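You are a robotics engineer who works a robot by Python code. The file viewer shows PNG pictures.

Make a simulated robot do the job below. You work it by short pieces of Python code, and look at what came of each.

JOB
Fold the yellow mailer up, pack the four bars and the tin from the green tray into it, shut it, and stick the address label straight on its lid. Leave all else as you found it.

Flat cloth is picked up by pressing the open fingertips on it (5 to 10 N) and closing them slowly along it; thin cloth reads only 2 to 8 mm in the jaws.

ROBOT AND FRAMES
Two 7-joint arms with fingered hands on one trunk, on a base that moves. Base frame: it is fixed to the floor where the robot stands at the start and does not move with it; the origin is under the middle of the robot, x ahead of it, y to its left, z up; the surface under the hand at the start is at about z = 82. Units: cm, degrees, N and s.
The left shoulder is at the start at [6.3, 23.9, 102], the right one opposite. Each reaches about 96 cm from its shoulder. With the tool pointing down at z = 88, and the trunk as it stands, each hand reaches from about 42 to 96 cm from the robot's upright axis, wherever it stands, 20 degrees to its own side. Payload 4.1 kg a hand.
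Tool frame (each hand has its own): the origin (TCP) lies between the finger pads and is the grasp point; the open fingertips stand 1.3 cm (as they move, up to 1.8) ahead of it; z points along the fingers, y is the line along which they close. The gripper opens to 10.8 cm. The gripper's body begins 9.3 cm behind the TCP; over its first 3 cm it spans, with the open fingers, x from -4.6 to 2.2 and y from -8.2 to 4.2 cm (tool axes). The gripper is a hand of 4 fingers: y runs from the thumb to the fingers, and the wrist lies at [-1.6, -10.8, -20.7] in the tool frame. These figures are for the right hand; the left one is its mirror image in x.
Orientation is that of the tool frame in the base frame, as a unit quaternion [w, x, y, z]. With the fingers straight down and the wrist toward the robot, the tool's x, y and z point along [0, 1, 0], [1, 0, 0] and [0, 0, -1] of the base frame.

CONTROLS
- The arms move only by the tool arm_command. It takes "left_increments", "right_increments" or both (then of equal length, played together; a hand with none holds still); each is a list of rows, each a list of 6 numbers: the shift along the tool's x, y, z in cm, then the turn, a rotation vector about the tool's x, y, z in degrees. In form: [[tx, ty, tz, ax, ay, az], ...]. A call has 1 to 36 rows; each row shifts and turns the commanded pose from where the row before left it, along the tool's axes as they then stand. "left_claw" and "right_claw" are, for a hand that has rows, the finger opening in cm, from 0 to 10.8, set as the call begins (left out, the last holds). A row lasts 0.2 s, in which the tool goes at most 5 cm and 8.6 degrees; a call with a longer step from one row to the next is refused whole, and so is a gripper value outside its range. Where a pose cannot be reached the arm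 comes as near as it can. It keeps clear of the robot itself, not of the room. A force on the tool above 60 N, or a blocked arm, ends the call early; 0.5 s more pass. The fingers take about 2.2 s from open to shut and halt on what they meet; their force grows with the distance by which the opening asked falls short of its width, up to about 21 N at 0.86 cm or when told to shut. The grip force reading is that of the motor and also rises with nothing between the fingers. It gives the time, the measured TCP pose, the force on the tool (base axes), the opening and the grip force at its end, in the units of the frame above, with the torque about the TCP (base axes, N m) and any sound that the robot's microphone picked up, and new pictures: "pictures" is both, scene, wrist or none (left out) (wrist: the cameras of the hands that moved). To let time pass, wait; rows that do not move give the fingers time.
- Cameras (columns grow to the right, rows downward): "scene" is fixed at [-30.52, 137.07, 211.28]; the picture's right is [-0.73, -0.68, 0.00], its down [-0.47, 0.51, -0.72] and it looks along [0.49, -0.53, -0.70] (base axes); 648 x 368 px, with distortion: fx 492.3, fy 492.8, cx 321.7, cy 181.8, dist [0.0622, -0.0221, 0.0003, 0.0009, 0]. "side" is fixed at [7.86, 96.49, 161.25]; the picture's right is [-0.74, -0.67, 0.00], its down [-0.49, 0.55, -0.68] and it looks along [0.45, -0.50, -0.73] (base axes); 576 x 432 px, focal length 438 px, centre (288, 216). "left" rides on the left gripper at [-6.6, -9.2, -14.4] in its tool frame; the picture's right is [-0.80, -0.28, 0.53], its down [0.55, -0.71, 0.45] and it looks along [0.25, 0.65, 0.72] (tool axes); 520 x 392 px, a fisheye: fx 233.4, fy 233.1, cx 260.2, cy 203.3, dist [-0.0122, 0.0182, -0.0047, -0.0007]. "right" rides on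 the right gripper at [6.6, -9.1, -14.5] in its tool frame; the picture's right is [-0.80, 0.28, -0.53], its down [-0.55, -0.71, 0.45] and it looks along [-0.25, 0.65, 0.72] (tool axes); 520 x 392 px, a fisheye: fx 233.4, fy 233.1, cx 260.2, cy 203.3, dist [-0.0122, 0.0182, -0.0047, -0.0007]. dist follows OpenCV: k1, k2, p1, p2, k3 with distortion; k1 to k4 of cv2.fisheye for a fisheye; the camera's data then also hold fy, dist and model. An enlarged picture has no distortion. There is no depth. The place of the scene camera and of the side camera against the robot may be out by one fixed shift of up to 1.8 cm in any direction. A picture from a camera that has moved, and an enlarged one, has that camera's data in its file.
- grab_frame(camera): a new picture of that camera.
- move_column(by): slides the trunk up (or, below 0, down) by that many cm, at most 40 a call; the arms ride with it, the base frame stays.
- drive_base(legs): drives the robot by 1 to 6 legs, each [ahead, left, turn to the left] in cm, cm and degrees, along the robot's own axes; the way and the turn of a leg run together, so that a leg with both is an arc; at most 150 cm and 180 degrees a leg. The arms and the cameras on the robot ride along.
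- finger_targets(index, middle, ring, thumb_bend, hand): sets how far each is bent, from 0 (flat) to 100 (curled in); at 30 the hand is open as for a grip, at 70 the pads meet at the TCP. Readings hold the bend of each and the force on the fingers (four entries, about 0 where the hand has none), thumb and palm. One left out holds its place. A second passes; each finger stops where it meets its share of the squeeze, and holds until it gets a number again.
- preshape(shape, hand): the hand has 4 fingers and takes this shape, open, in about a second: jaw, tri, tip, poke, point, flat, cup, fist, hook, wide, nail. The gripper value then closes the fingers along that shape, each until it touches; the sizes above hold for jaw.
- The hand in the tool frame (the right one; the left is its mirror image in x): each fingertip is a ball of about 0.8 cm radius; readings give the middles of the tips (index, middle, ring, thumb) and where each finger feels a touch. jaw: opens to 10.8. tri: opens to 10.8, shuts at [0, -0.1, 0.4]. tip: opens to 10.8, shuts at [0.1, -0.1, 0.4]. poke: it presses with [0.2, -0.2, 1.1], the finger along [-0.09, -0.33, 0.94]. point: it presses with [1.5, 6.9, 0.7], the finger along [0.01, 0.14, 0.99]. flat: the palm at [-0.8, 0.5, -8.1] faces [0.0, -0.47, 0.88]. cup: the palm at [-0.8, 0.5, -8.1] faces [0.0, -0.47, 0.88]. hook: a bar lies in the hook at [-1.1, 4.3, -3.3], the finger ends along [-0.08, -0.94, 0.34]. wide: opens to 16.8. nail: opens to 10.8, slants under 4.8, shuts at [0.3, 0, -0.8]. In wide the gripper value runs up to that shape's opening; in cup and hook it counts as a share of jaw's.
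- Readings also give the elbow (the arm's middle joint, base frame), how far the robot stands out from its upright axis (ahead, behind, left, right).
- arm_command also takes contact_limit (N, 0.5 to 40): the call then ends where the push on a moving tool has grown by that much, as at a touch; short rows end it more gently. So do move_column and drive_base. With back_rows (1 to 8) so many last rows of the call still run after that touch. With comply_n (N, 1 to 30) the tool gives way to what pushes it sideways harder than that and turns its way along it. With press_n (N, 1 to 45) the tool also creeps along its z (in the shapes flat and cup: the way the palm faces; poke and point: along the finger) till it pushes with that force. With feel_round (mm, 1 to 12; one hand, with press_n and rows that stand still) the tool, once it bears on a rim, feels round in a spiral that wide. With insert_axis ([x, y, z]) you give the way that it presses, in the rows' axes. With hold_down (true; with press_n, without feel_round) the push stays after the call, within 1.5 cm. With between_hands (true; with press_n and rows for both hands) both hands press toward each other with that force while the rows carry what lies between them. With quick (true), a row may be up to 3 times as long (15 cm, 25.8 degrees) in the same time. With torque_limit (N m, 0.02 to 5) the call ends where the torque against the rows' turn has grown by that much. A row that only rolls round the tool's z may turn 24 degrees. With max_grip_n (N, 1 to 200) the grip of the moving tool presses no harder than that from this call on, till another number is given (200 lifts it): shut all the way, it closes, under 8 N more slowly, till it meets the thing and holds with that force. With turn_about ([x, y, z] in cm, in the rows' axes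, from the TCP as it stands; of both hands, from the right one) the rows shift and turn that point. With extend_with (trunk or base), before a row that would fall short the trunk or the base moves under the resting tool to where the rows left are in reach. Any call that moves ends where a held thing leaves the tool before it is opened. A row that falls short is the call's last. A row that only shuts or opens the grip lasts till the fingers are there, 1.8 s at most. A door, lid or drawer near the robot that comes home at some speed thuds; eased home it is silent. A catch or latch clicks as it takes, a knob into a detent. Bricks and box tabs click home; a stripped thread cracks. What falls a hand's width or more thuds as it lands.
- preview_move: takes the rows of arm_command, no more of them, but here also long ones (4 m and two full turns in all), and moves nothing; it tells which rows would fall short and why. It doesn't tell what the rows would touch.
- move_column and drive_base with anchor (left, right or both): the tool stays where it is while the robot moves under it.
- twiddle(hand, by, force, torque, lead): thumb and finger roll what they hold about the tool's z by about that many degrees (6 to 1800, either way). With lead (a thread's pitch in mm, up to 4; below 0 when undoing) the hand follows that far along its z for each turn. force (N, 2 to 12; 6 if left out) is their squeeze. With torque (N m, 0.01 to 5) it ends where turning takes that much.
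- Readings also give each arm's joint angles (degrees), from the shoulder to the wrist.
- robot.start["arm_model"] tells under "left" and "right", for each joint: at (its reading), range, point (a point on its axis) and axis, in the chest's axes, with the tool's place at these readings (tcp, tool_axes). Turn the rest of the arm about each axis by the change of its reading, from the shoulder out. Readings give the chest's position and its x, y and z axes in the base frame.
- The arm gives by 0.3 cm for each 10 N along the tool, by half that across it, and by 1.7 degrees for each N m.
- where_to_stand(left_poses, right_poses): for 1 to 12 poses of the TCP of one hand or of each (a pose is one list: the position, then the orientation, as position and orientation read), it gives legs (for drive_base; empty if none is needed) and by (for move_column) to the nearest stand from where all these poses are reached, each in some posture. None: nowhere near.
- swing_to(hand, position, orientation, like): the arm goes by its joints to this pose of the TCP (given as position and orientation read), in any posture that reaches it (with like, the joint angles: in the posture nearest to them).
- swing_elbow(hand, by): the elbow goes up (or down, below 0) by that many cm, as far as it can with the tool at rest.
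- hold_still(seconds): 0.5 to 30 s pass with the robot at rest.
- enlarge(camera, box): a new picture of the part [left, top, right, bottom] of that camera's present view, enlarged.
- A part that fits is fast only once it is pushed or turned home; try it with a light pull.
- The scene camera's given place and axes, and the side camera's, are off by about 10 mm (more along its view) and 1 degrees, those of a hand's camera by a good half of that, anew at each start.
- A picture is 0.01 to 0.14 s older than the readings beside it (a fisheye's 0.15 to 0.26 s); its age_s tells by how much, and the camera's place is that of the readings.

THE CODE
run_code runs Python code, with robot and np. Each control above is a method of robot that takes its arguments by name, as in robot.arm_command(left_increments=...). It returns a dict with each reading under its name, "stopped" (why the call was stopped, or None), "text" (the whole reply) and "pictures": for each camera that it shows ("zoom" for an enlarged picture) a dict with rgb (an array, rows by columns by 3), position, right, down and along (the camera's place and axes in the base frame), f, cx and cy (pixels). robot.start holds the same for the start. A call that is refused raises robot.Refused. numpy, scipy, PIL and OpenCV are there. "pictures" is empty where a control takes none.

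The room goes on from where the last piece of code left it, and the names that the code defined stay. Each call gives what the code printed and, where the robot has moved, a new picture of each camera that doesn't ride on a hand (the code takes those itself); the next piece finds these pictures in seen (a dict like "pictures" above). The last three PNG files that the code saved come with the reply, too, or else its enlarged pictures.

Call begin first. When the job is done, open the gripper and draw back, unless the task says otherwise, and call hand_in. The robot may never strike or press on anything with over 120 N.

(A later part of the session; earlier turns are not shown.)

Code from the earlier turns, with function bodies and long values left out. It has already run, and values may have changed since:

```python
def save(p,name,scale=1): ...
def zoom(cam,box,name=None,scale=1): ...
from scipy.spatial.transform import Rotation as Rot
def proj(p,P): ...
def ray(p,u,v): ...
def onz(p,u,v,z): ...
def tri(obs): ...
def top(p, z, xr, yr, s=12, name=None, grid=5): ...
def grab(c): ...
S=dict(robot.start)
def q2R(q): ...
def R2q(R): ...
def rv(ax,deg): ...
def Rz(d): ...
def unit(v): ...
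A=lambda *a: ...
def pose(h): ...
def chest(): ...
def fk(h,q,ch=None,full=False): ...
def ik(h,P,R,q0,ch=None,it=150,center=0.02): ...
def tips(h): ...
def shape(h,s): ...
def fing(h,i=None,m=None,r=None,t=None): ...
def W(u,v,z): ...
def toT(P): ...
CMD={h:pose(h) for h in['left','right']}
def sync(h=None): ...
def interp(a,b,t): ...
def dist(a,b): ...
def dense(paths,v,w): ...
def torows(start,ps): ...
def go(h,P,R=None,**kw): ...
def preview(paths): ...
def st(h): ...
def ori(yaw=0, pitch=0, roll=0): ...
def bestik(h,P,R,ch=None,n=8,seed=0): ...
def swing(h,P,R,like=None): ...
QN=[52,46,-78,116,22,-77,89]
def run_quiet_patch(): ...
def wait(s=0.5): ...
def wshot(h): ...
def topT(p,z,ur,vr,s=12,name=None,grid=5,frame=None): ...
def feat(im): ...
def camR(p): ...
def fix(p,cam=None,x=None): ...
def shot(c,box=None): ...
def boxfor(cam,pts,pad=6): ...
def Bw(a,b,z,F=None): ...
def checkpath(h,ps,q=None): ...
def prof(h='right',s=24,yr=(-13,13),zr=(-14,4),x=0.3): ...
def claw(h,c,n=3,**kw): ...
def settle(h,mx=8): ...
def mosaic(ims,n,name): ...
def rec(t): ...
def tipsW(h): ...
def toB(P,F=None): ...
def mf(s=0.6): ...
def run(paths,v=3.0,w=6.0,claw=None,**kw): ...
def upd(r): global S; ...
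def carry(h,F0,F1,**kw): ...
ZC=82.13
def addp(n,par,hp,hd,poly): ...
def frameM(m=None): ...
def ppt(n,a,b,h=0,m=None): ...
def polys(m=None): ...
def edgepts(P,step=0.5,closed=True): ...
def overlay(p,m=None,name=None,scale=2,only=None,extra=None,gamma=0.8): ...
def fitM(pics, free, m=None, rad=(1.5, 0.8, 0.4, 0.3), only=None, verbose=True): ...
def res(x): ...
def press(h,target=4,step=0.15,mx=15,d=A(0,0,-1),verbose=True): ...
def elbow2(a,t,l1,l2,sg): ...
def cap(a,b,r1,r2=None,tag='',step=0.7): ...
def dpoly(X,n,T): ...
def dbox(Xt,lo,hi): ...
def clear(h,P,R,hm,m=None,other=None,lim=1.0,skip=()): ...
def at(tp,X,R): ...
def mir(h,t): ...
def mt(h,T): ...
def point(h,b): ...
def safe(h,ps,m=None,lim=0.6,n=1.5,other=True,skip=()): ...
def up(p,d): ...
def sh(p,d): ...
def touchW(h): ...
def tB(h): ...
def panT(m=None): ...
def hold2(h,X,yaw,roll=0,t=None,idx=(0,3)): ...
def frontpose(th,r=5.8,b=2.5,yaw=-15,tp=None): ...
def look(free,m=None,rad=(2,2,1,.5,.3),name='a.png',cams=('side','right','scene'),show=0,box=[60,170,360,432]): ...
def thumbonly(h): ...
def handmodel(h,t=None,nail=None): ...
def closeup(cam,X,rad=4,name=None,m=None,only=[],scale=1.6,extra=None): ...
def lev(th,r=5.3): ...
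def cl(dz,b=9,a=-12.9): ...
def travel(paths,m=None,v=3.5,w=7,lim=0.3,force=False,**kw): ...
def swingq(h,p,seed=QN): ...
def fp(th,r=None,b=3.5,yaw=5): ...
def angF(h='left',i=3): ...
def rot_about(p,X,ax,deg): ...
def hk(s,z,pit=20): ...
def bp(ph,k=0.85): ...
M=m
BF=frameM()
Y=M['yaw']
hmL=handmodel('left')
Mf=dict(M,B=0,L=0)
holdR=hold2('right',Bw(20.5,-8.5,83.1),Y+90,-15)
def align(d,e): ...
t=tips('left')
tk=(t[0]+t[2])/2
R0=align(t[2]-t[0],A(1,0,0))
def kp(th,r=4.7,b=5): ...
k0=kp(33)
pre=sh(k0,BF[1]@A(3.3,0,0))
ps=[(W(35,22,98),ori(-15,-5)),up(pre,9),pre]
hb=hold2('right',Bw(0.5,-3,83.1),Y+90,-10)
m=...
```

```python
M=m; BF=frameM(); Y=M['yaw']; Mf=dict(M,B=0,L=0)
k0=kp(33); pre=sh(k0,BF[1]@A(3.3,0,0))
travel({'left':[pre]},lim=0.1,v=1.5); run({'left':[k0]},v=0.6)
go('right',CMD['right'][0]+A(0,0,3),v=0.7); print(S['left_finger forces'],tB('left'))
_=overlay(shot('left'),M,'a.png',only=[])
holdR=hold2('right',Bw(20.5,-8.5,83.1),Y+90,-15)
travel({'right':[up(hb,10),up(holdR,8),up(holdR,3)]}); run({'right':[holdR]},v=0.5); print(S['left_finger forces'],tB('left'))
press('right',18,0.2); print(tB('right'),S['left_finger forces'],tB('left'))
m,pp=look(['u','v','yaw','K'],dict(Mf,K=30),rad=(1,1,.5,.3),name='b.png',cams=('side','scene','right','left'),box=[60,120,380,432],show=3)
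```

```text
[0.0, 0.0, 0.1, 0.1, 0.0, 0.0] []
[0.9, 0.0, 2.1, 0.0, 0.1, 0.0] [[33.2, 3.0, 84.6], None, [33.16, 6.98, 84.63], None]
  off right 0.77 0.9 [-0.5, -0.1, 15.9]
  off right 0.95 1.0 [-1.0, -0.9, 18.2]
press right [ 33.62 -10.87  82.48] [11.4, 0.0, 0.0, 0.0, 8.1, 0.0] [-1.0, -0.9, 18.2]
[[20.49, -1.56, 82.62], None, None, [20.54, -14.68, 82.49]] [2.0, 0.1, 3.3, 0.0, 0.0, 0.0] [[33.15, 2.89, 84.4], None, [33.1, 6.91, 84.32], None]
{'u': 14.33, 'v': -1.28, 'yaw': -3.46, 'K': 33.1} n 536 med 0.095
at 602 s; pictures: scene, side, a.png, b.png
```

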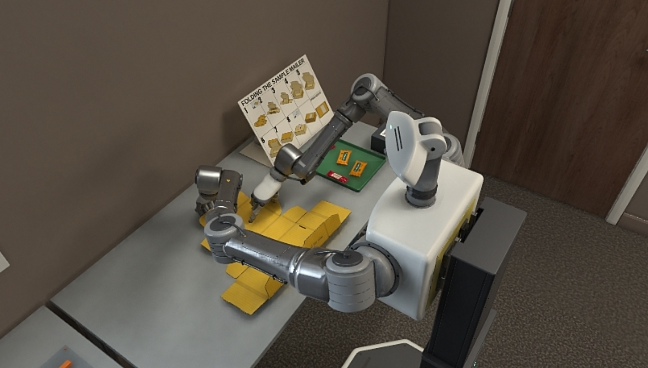

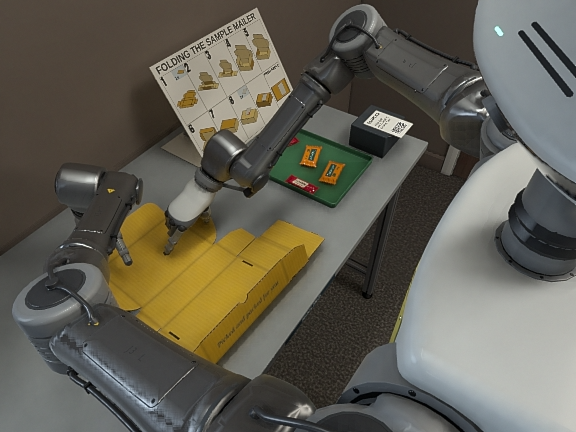

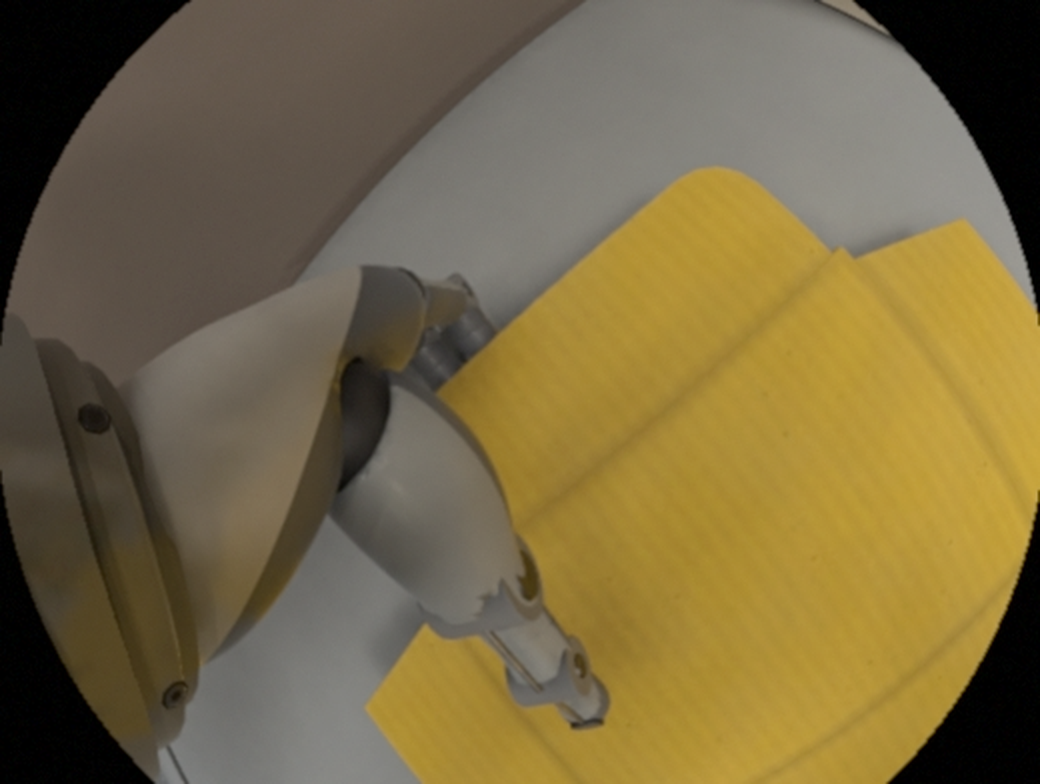

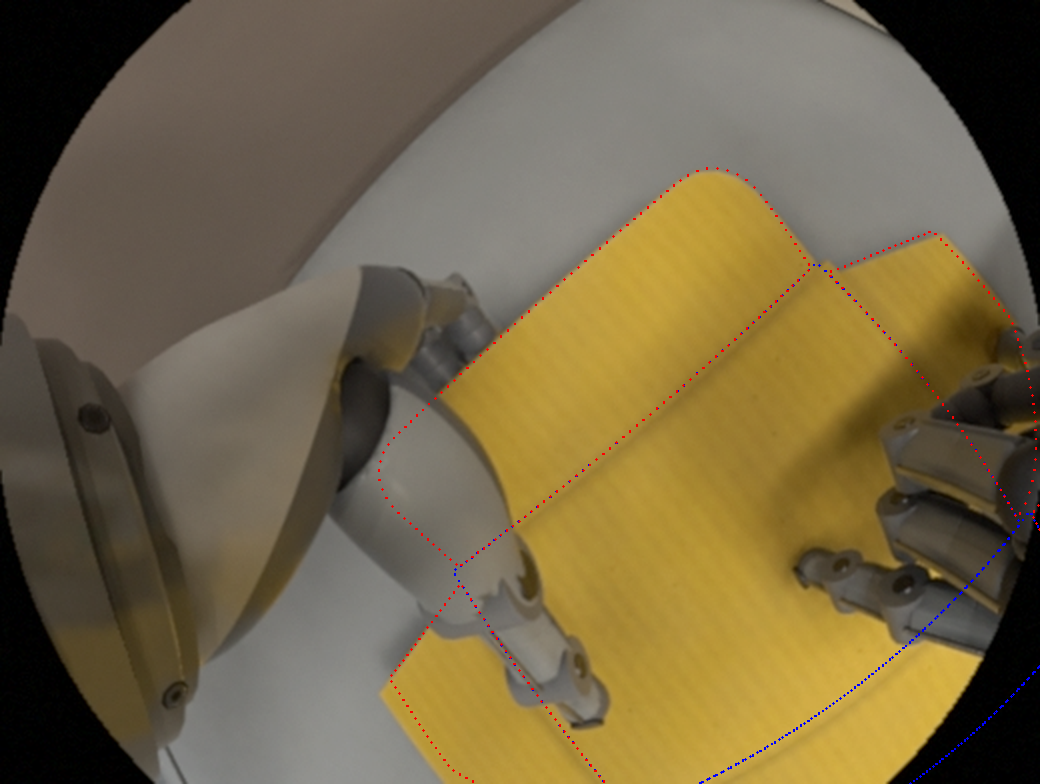

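```python
def angK():
    t=tipsW('left'); x=toB((t[0]+t[2])/2,frameM()); da=x[0]-28.7; dz=x[2]-ZC; r=np.hypot(da,dz)
    return round(float(np.degrees(np.arctan2(dz,da)+np.arcsin(0.88/r))),1),round(float(r),1)
for th in [45,60,75,90,105,120,132,141]:
    run({'left':[kp(th,r=4.6)]},v=0.8,w=3); f=mf()
    print(th,angK(),S['left_finger forces'],f['left'],tB('left')[:3],S['right_finger forces'][0],S['right_finger forces'][4])
    if np.linalg.norm(f['left'])>9.5 or sum(S['left_finger forces'][:3])<0.5: break
m,pp=look(['u','v','yaw','K'],dict(Mf,K=angK()[0]),rad=(1,1,.5,.3),name='b.png',cams=('side','scene','right','left'),box=[60,120,380,432],show=3)
```

```text
45 (39.8, 4.7) [2.3, 0.0, 3.7, 0.0, 0.0, 0.0] [ 2.49  1.48 -5.51] [[32.52, 3.04, 84.92], None, [32.57, 7.11, 84.98]] 11.4 9.1
60 (55.5, 4.8) [2.3, 0.0, 3.1, 0.0, 0.1, 0.0] [ 2.63  1.63 -5.93] [[31.7, 3.15, 85.93], None, [31.74, 7.13, 85.94]] 10.9 9.0
75 (71.8, 4.7) [2.3, 0.1, 2.6, 0.1, 0.0, 0.1] [ 3.27  1.13 -5.15] [[30.46, 3.09, 86.55], None, [30.45, 6.97, 86.64]] 9.8 9.2
90 (86.8, 4.9) [2.3, 0.1, 1.9, 0.0, 0.0, 0.0] [ 3.41  1.96 -1.91] [[29.43, 2.92, 87.02], None, [29.15, 7.0, 87.09]] 6.4 11.4
105 (99.6, 4.9) [2.3, 0.1, 1.4, 0.0, 0.1, 0.0] [ 4.05  1.76 -0.1 ] [[28.37, 2.99, 87.06], None, [28.07, 6.97, 87.15]] 8.6 8.9
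120 (113.0, 5.1) [2.6, 0.6, 1.0, 0.0, 0.0, 0.1] [ 3.42 -0.6   1.51] [[27.06, 2.7, 86.66], [27.06, 4.9, 86.33], [26.74, 6.76, 87.01]] 8.9 8.2
132 (124.9, 4.9) [1.5, 2.4, 1.1, 0.0, 0.0, 0.1] [ 3.82 -0.03  4.03] [[26.32, 2.6, 85.77], [26.26, 4.57, 85.36], [26.07, 6.48, 85.78]] 8.6 8.1
  off left 0.62 0.8 [4.9, -0.4, 5.4]
141 (132.0, 4.9) [1.0, 4.4, 0.5, 0.0, 0.0, 0.0] [ 4.06 -0.97  5.2 ] [[25.79, 2.61, 85.47], [25.89, 4.66, 85.11], [25.46, 6.49, 85.69]] 8.6 8.0
{'u': 14.45, 'v': -2.12, 'yaw': -0.82, 'K': 131.59} n 476 med 0.136
at 614 s; pictures: scene, side, b.png
```

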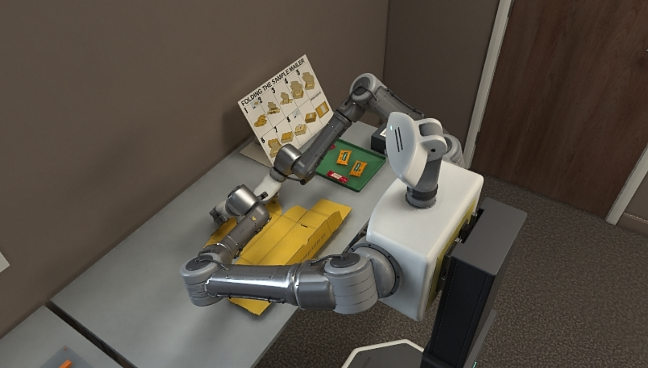

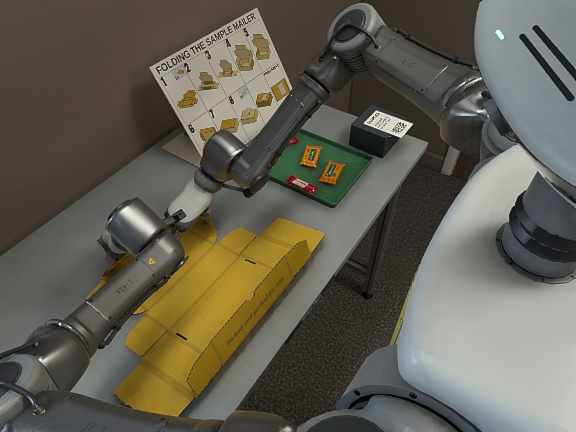

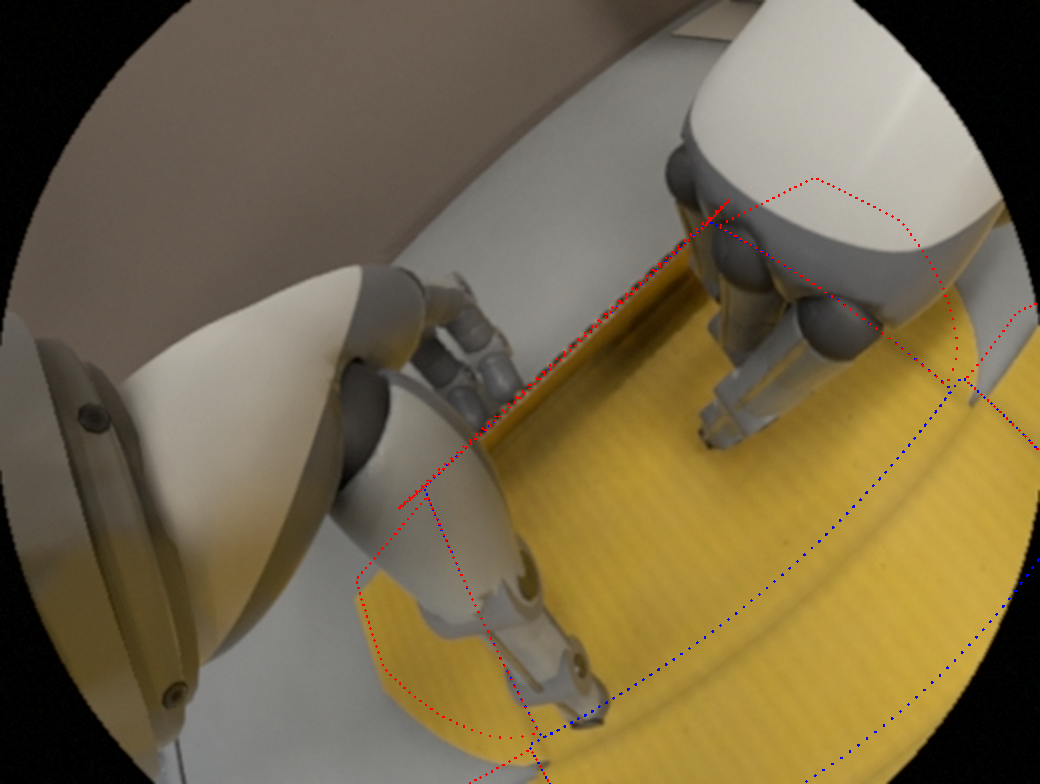

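```python
for th in [147,152]:
    run({'left':[kp(th,r=4.7)]},v=0.8,w=3); f=mf()
    print(th,angK(),S['left_finger forces'],f['left'])
    if np.linalg.norm(f['left'])>9.5: break
run({'left':[kp(t) for t in(135,120,105,90,75)]},v=0.8,w=3); print(S['left_finger forces'])
k=CMD['left']; run({'left':[sh(k,BF[1]@A(1.5,0,0)),sh(k,BF[1]@A(1.5,0,8))]},v=1.5)
go('right',CMD['right'][0]+A(0,0,3),v=0.7); go('right',CMD['right'][0]+A(0,0,8))
travel({'left':[(W(30,26,98),ori(-40,-10))]},dict(Mf,K=95))
m,pp=look(['u','v','yaw','K','B','L','ty','dz','DL'],dict(Mf,K=95,ty=3,dz=0.4,B=6,L=-2,yaw=-1.5,v=-1.9),rad=(2,1,1,.5,.3),name='a.png',cams=('side','scene','right','left'),box=[60,120,380,432],show=0); _=overlay(pp[3],m,'b.png')
```

```text
off left 0.64 0.8 [3.8, -1.0, 4.8]
147 (139.0, 5.0) [0.1, 5.6, 0.1, 0.1, 0.0, 0.1] [ 4.43 -0.16  4.19]
152 (143.9, 4.9) [0.5, 6.3, 0.1, 0.0, 0.0, 0.0] [3.57 0.73 5.85]
[0.0, 0.0, 0.0, 0.1, 0.0, 0.0]
{'u': 13.35, 'v': -1.94, 'yaw': -0.56, 'K': 101.69, 'B': 8.07, 'L': 2.13, 'ty': 9.93, 'dz': 1.81, 'DL': 13.15} n 1315 med 0.057
at 630 s; pictures: scene, side, a.png, b.png
```

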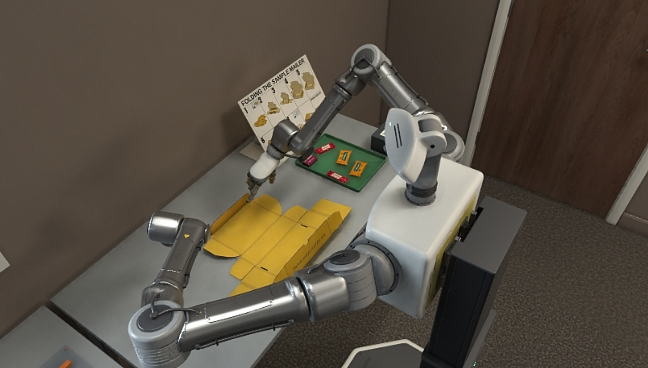

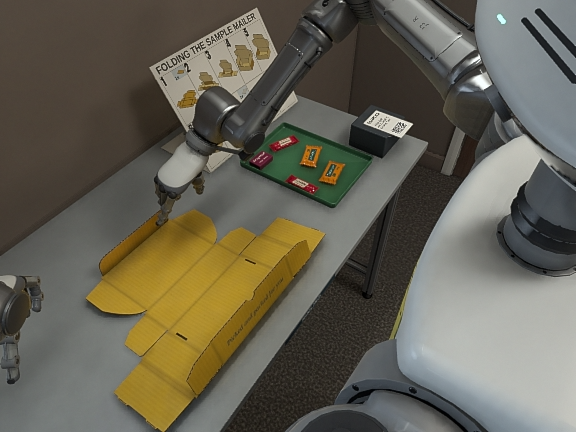

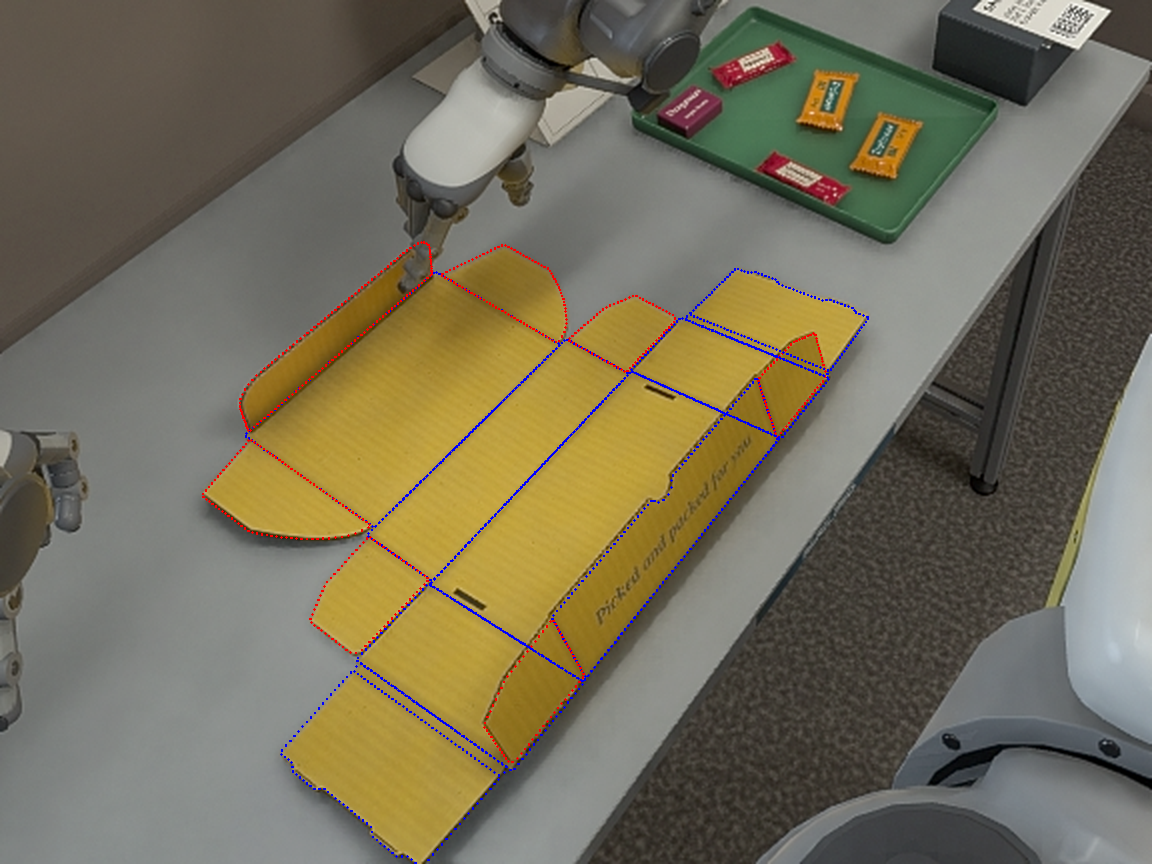

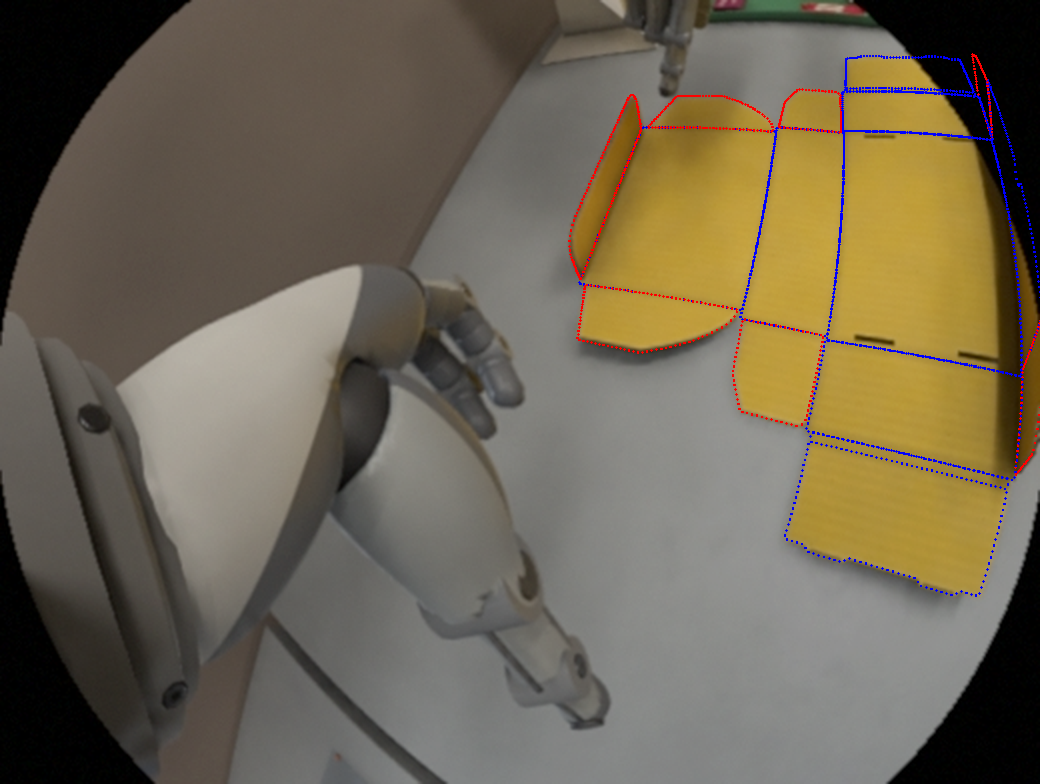

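```python
M=dict(m,ty=0,dz=0,u=13.45); BF=frameM(); Y=M['yaw']
go('right',W(20,-18,96),ori(60,0))
upd(robot.drive_base(legs=[[-8,0,0]])); sync(); print(toT(chest()[0]))
shape('left','jaw'); claw('left',4.5); settle('left'); print(tips('left'))
hmR=handmodel('right'); hmL=handmodel('left')
holdR=hold2('right',Bw(0,-21.3,83.1),Y,18)
print(toB(tips('right')@holdR[1].T+holdR[0]),toB(holdR[0]+holdR[1]@A(6.6,-9.1,-14.5)))
print(checkpath('right',[holdR],QN))
for B,L in[(10,2),(90,20),(120,20),(138,22)]: print(B,clear('right',*holdR,hmR,dict(M,B=B,L=L),lim=1.5))
def kpin(B,L,b=3,r=4.6):
    al=B+L+M['K']-90
    return (ppt('K',28.75+r,b,0,dict(M,B=B,L=L)),ori(Y,np.interp(al,[20,120],[8,82])))
seq=[(8,2),(20,10),(35,17),(50,19),(65,20),(85,20)]
for s,c in zip(seq,checkpath('left',[kpin(*s) for s in seq],QN)): print(s,c,clear('left',*kpin(*s),hmL,dict(M,B=s[0],L=s[1]),(holdR,hmR)))
```

```text
[-3.99784475e+01  7.37482355e-02  1.24140000e+02]
[[-0.8   3.02  0.45]
 [ 1.06  3.01  0.36]
 [ 2.74  3.06  0.07]
 [ 0.25 -3.06  0.32]]
[[  5.89095069 -21.3         83.1       ]
 [ -0.23215268 -23.4265577   88.12640602]
 [ -0.64010042 -25.37992083  88.38047512]
 [ -5.89095069 -21.3         83.1       ]] [ -8.62916746 -18.69711104  99.42444909]
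[([29, 66, -67, 124, 14, -51, 95], np.float64(0.0), np.float64(0.0), 20, [-18.0, -57.0, 110.0])]
10 {'table:thbtip': 0.2, 'table:idxtip': 0.3, 'IR:thbtip': 0.1, 'IR:idxtip': 0.1}
90 {'table:thbtip': 0.2, 'table:idxtip': 0.3, 'IR:thbtip': 0.1, 'IR:idxtip': 0.1}
120 {'table:thbtip': 0.2, 'table:idxtip': 0.3, 'IR:thbtip': 0.1, 'IR:idxtip': 0.1}
138 {'table:thbtip': 0.2, 'table:idxtip': 0.3, 'IR:thbtip': 0.1, 'IR:idxtip': 0.1}
(8, 2) ([66, 23, -75, 72, 25, -62, 78], np.float64(0.0), np.float64(0.0), 46, [4.0, 28.0, 111.0]) {}
(20, 10) ([60, 27, -73, 89, 4, -70, 87], np.float64(0.0), np.float64(0.0), 45, [2.0, 32.0, 109.0]) {}
(35, 17) ([52, 28, -70, 101, -20, -78, 89], np.float64(0.0), np.float64(0.0), 37, [-1.0, 34.0, 104.0]) {}
(50, 19) ([41, 25, -67, 106, -42, -79, 86], np.float64(0.0), np.float64(0.0), 36, [-6.0, 34.0, 99.0]) {}
(65, 20) ([30, 23, -64, 107, -64, -74, 87], np.float64(0.0), np.float64(0.0), 37, [-12.0, 34.0, 94.0]) {}
(85, 20) ([21, 22, -66, 104, -90, -73, 98], np.float64(0.0), np.float64(0.0), 40, [-18.0, 35.0, 91.0]) {}
at 638 s; pictures: scene, side
```

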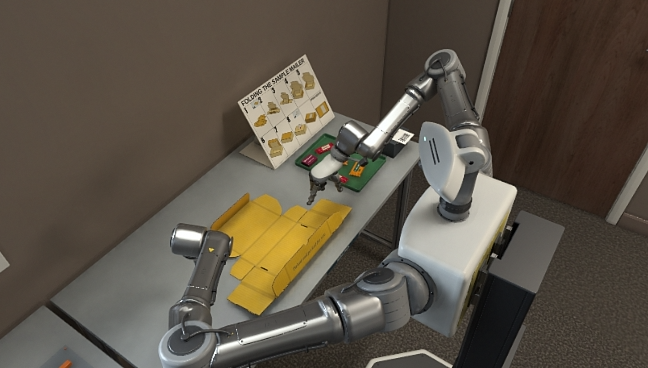

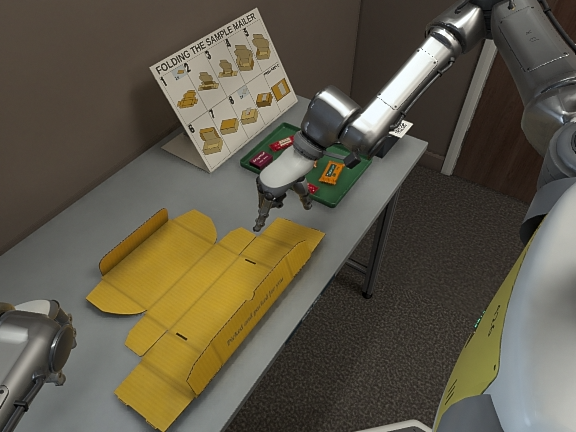

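```python
claw('right',9.3); settle('right'); hmR=handmodel('right')
holdR=hold2('right',Bw(0,-21.3,83.1),Y,18)
travel({'right':[up(holdR,11),up(holdR,4.5)]}); run({'right':[holdR]},v=0.5); press('right',13,0.2); print(tB('right'))
m,pp=look(['u','v','yaw','K','B','L','DL'],M,rad=(2,1,1,.5,.3),name='a.png',cams=('side','scene','right','left'),box=[60,120,380,432],show=0)
```

```text
off right 0.68 0.6 [2.1, -0.2, 10.4]
  off right 0.82 0.7 [0.6, -0.5, 14.3]
press right [ 13.29 -23.1   82.74] [2.1, 0.0, 0.1, 0.1, 13.1, 0.0] [0.6, -0.5, 14.3]
[[5.86, -21.51, 82.44], None, None, [-6.12, -21.59, 82.34]]
{'u': 13.22, 'v': -1.94, 'yaw': -0.59, 'K': 101.94, 'B': 15.6, 'L': -4.87, 'DL': 14.4} n 1730 med 0.057
at 647 s; pictures: scene, side, a.png
```

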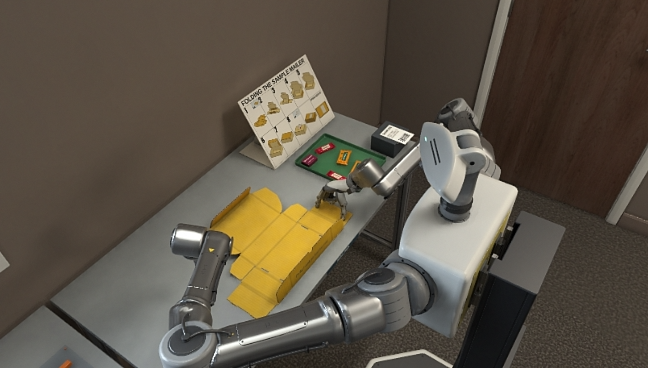

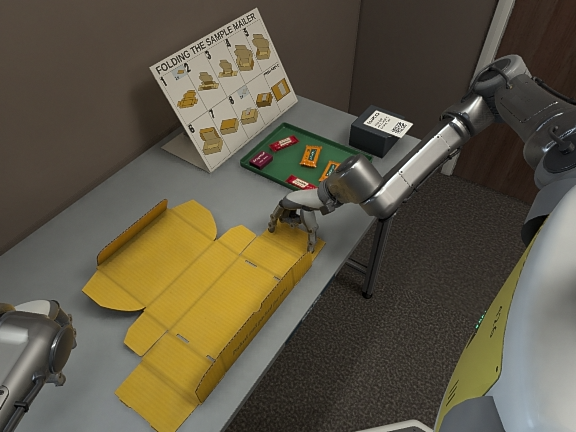

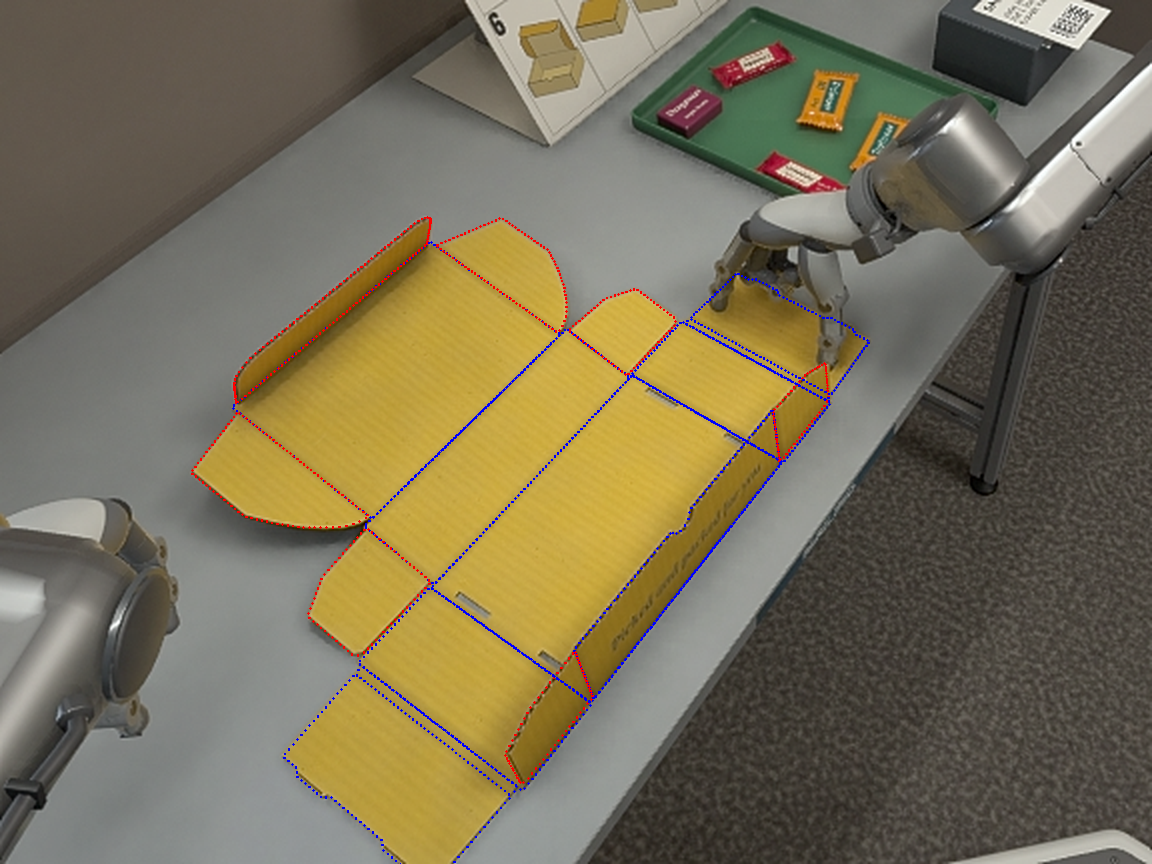

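```python
M=m; BF=frameM(); Y=M['yaw']
def kpin(B,L,b=2,r=4.4):
    al=B+L+M['K']-90
    return (ppt('K',28.75+r,b,0,dict(M,B=B,L=L)),ori(Y,np.interp(al,[20,120],[15,98])))
seq=[(M['B'],M['L']),(25,4),(38,12),(52,16),(66,18),(78,19),(90,19)]
for s,c in zip(seq,checkpath('left',[kpin(*s) for s in seq])): print(s,c,clear('left',*kpin(*s),hmL,dict(M,B=s[0],L=s[1]),(pose('right'),hmR)))
g=kpin(*seq[0]); pre=sh(g,-6*g[1][:,2])
travel({'left':[(W(32,15,102),ori(-15,5)),pre]}); travel({'left':[g]},v=1.2)
claw('left',0,max_grip_n=5); settle('left'); print(S['left_finger forces'],tB('left'))
print(preview({'left':[kpin(*s) for s in seq[1:]]}))
for s in seq[1:4]:
    run({'left':[kpin(*s)]},v=1,w=4); f=mf(); print(s,S['left_finger forces'],f['left'])
    if np.linalg.norm(f['left'])>6: break
m,pp=look(['u','v','yaw','K','B','L','tx','dz'],dict(M,B=s[0],L=s[1]),rad=(2,1,1,.5,.3),name='a.png',cams=('side','scene','right','left'),box=[60,120,380,432],show=0); _=overlay(pp[2],m,'b.png')
```

```text
(15.601065552146842, -4.873688266582734) ([62, 22, -72, 75, 12, -63, 82], np.float64(0.0), np.float64(0.0), 45, [3.0, 29.0, 109.0]) {}
(25, 4) ([55, 24, -70, 87, -10, -69, 88], np.float64(0.0), np.float64(0.0), 46, [1.0, 31.0, 106.0]) {}
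(38, 12) ([46, 24, -67, 95, -36, -73, 90], np.float64(0.0), np.float64(0.0), 42, [-3.0, 33.0, 101.0]) {}
(52, 16) ([37, 22, -65, 98, -60, -72, 93], np.float64(0.0), np.float64(0.0), 43, [-8.0, 33.0, 96.0]) {}
(66, 18) ([29, 21, -64, 97, -82, -71, 99], np.float64(0.0), np.float64(0.0), 44, [-12.0, 33.0, 93.0]) {}
(78, 19) ([25, 21, -65, 94, -98, -74, 107], np.float64(0.0), np.float64(0.0), 41, [-15.0, 33.0, 91.0]) {}
(90, 19) ([23, 20, -67, 90, -110, -81, 113], np.float64(0.0), np.float64(0.0), 34, [-16.0, 33.0, 91.0]) {}
[1.7, 1.0, 2.1, 0.0, 4.5, 0.1] [[26.88, 1.3, 90.36], [26.95, 3.13, 90.34], [26.69, 4.82, 90.63], [26.53, 1.98, 90.27]]
every row is in reach
left fingertips at the last pose, as now bent (base frame): [[46.0, 71.1, 101.1], [45.7, 72.9, 101.1], [45.2, 74.5, 101.0], [46.0, 71.8, 99.5]]
(25, 4) [1.4, 1.0, 2.5, 0.1, 4.0, 0.1] [ 0.76  0.87 -0.06]
(38, 12) [1.3, 1.1, 2.5, 0.1, 4.4, 0.0] [ 1.44  1.37 -0.27]
(52, 16) [1.6, 1.5, 2.4, 0.0, 4.8, 0.0] [1.55 1.07 0.35]
{'u': 12.92, 'v': -1.98, 'yaw': -0.19, 'K': 105.61, 'B': 52.28, 'L': 12.51, 'tx': 0.11, 'dz': 0.29} n 1188 med 0.061
at 662 s; pictures: scene, side, a.png, b.png
```

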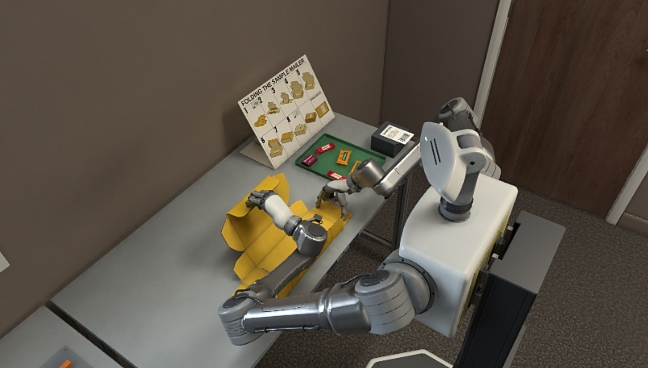

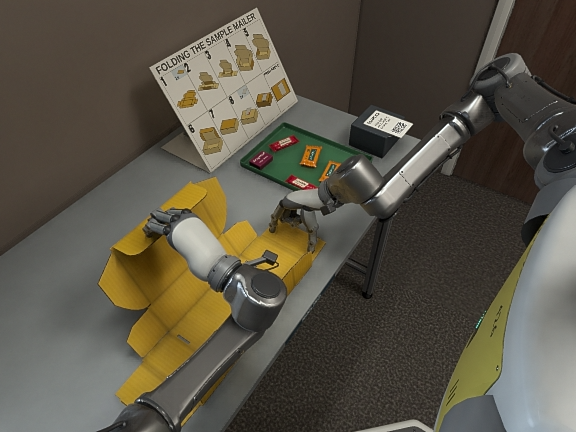

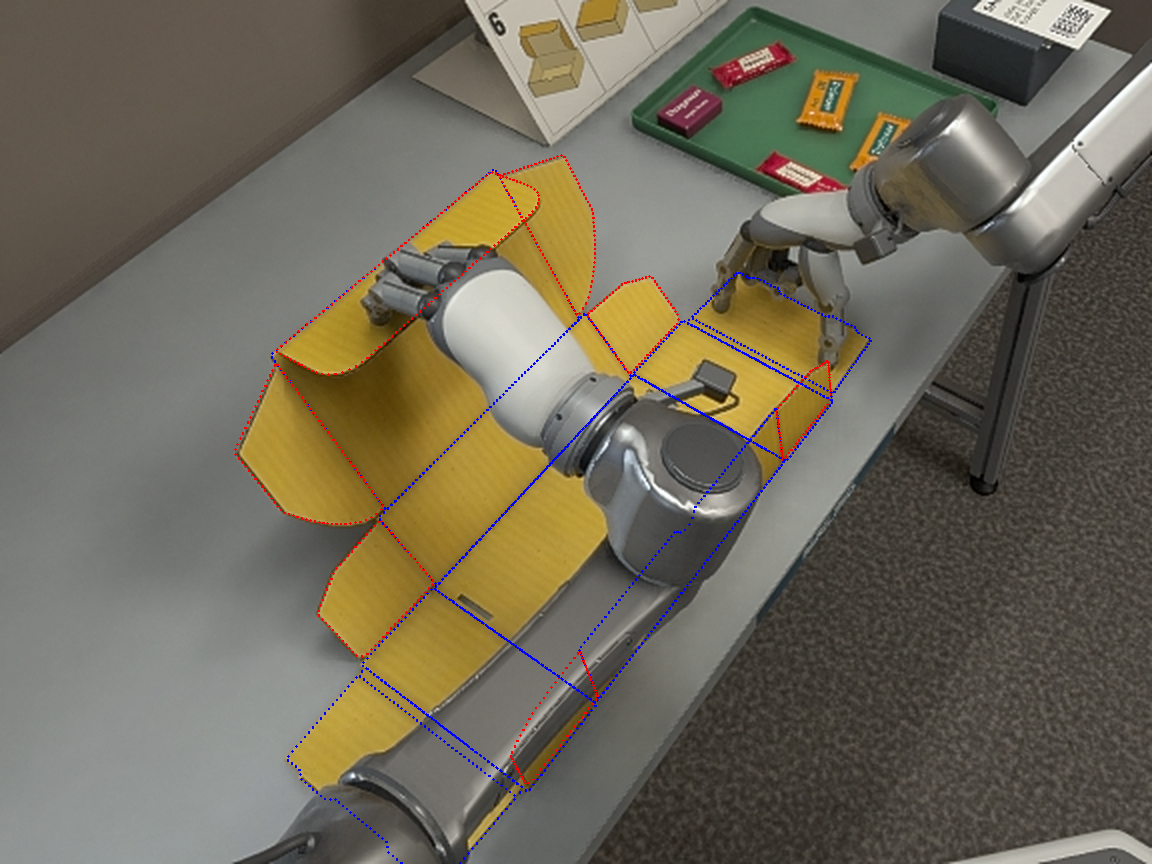

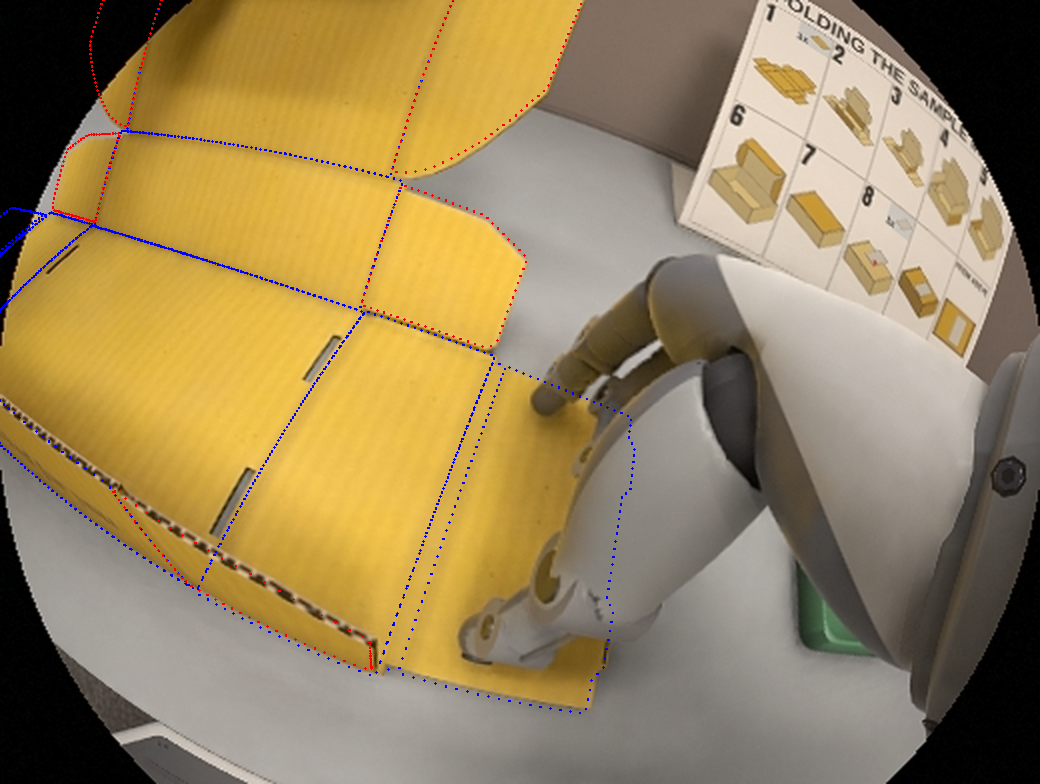

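```python
def kpin(B,L,b=2,r=4.4):
    al=B+L+M['K']-90
    return (ppt('K',28.75+r,b,0,dict(M,B=B,L=L)),ori(Y,np.interp(al,[20,120,135],[15,98,108])))
seq=[(66,15),(78,15),(90,15),(100,15)]
print(preview({'left':[kpin(*s) for s in seq]}))
for s,c in zip(seq,checkpath('left',[kpin(*s) for s in seq])): print(s,c,clear('left',*kpin(*s),hmL,dict(M,B=s[0],L=s[1]),(pose('right'),hmR),lim=3),toT(fk('left',c[0],None,True)[2][5]).round(1))
for s in seq:
    r=run({'left':[kpin(*s)]},v=1,w=4); f=mf(); print(s,S['left_finger forces'],f['left'])
    if np.linalg.norm(f['left'])>6 or r['stopped']: break
m,pp=look(['u','v','yaw','K','B','L'],dict(M,B=s[0],L=s[1]-2),rad=(2,1,1,.5,.3),name='a.png',cams=('side','scene','right','left'),box=[60,120,380,432],show=0)
for s in [(88,10),(75,5),(62,1)]:
    r=run({'left':[kpin(*s)]},v=1,w=4); f=mf(); print(s,S['left_finger forces'],f['left'])
claw('left',4.5); settle('left')
m,pp=look(['u','v','yaw','K','B','L'],dict(M,B=60,L=0),rad=(2,1,1,.5,.3),name='b.png',cams=('side','scene','right','left'),box=[60,120,380,432],show=0)
```

```text
every row is in reach
left fingertips at the last pose, as now bent (base frame): [[43.6, 70.7, 100.1], [43.4, 72.6, 100.1], [42.9, 74.2, 99.9], [43.8, 71.5, 98.5]]
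(66, 15) ([39, 25, -75, 99, -70, -82, 101], np.float64(0.0), np.float64(0.0), 33, [-7.0, 35.0, 98.0]) {'K:thb': 2.0, 'K:thbtip': 2.0, 'K:ringtip': 2.0, 'K:idx': 2.8, 'K:midtip': 1.9, 'K:idxtip': 1.9} [-1.5  1.6 97.3]
(78, 15) ([29, 23, -69, 96, -90, -78, 104], np.float64(0.0), np.float64(0.0), 37, [-12.0, 34.0, 93.0]) {'K:thb': 1.9, 'K:thbtip': 1.9, 'K:ringtip': 2.0, 'K:idx': 2.8, 'K:midtip': 1.9, 'K:idxtip': 1.8} [-4.3  2.2 92.5]
(90, 15) ([25, 21, -68, 92, -105, -81, 111], np.float64(0.0), np.float64(0.0), 34, [-15.0, 34.0, 91.0]) {'K:thb': 1.8, 'K:thbtip': 1.8, 'K:ringtip': 2.0, 'K:idx': 2.8, 'K:midtip': 1.8, 'K:idxtip': 1.8} [-6.3  1.6 88.5]
(100, 15) ([22, 20, -69, 88, -115, -86, 116], np.float64(0.0), np.float64(0.0), 29, [-17.0, 33.0, 91.0]) {'L:midtip': 3.0, 'L:idxtip': 2.9, 'K:thb': 1.8, 'K:thbtip': 1.8, 'K:ringtip': 1.9, 'K:idx': 2.8, 'K:midtip': 1.7, 'K:idxtip': 1.7} [-8.5  1.5 84.4]
(66, 15) [1.8, 1.5, 2.6, 0.0, 4.8, 0.0] [1.23 1.31 1.28]
(78, 15) [1.9, 2.2, 2.5, 0.0, 4.5, 0.0] [0.81 1.83 1.99]
  >> ['the left forearm leant on something, up to 39 N', 'hardest press of base, trunk or arm so far: 39 N']
(90, 15) [1.1, 1.5, 2.9, 0.1, 4.8, 0.0] [0.87 1.81 1.5 ]
STOPPED: stopped in row 2 (left hand): the arm was blocked (forearm on something outside); the commanded pose is now the measured one
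  >> ['the left forearm leant on something, up to 59 N', 'hardest press of base, trunk or arm so far: 55 N', 'stops so far: 1']
(100, 15) [1.7, 2.2, 2.6, 0.0, 5.1, 0.0] [0.1  0.82 1.92]
{'u': 12.72, 'v': -2.08, 'yaw': -0.6, 'K': 102.35, 'B': 93.52, 'L': 7.47} n 1244 med 0.061
  >> ['the left forearm leant on something, up to 31 N', 'hardest press of base, trunk or arm so far: 55 N', 'stops so far: 1']
(88, 10) [2.1, 2.3, 2.9, 0.0, 5.4, 0.0] [0.76 1.75 2.62]
  >> ['hardest press of base, trunk or arm so far: 55 N', 'stops so far: 1']
  off left 0.61 0.1 [0.5, 1.1, 1.0]
(75, 5) [1.1, 1.8, 2.5, 0.0, 4.5, 0.0] [0.86 1.59 1.05]
  >> ['hardest press of base, trunk or arm so far: 55 N', 'stops so far: 1']
(62, 1) [1.0, 1.6, 2.4, 0.0, 4.4, 0.1] [ 0.26 -1.33  0.78]
  >> ['hardest press of base, trunk or arm so far: 55 N', 'stops so far: 1']
{'u': 12.74, 'v': -2.38, 'yaw': -0.43, 'K': 96.92, 'B': 57.42, 'L': 0.51} n 1152 med 0.072
at 680 s; hardest press of base, trunk or arm so far: 55 N; pictures: scene, side, a.png, b.png
```

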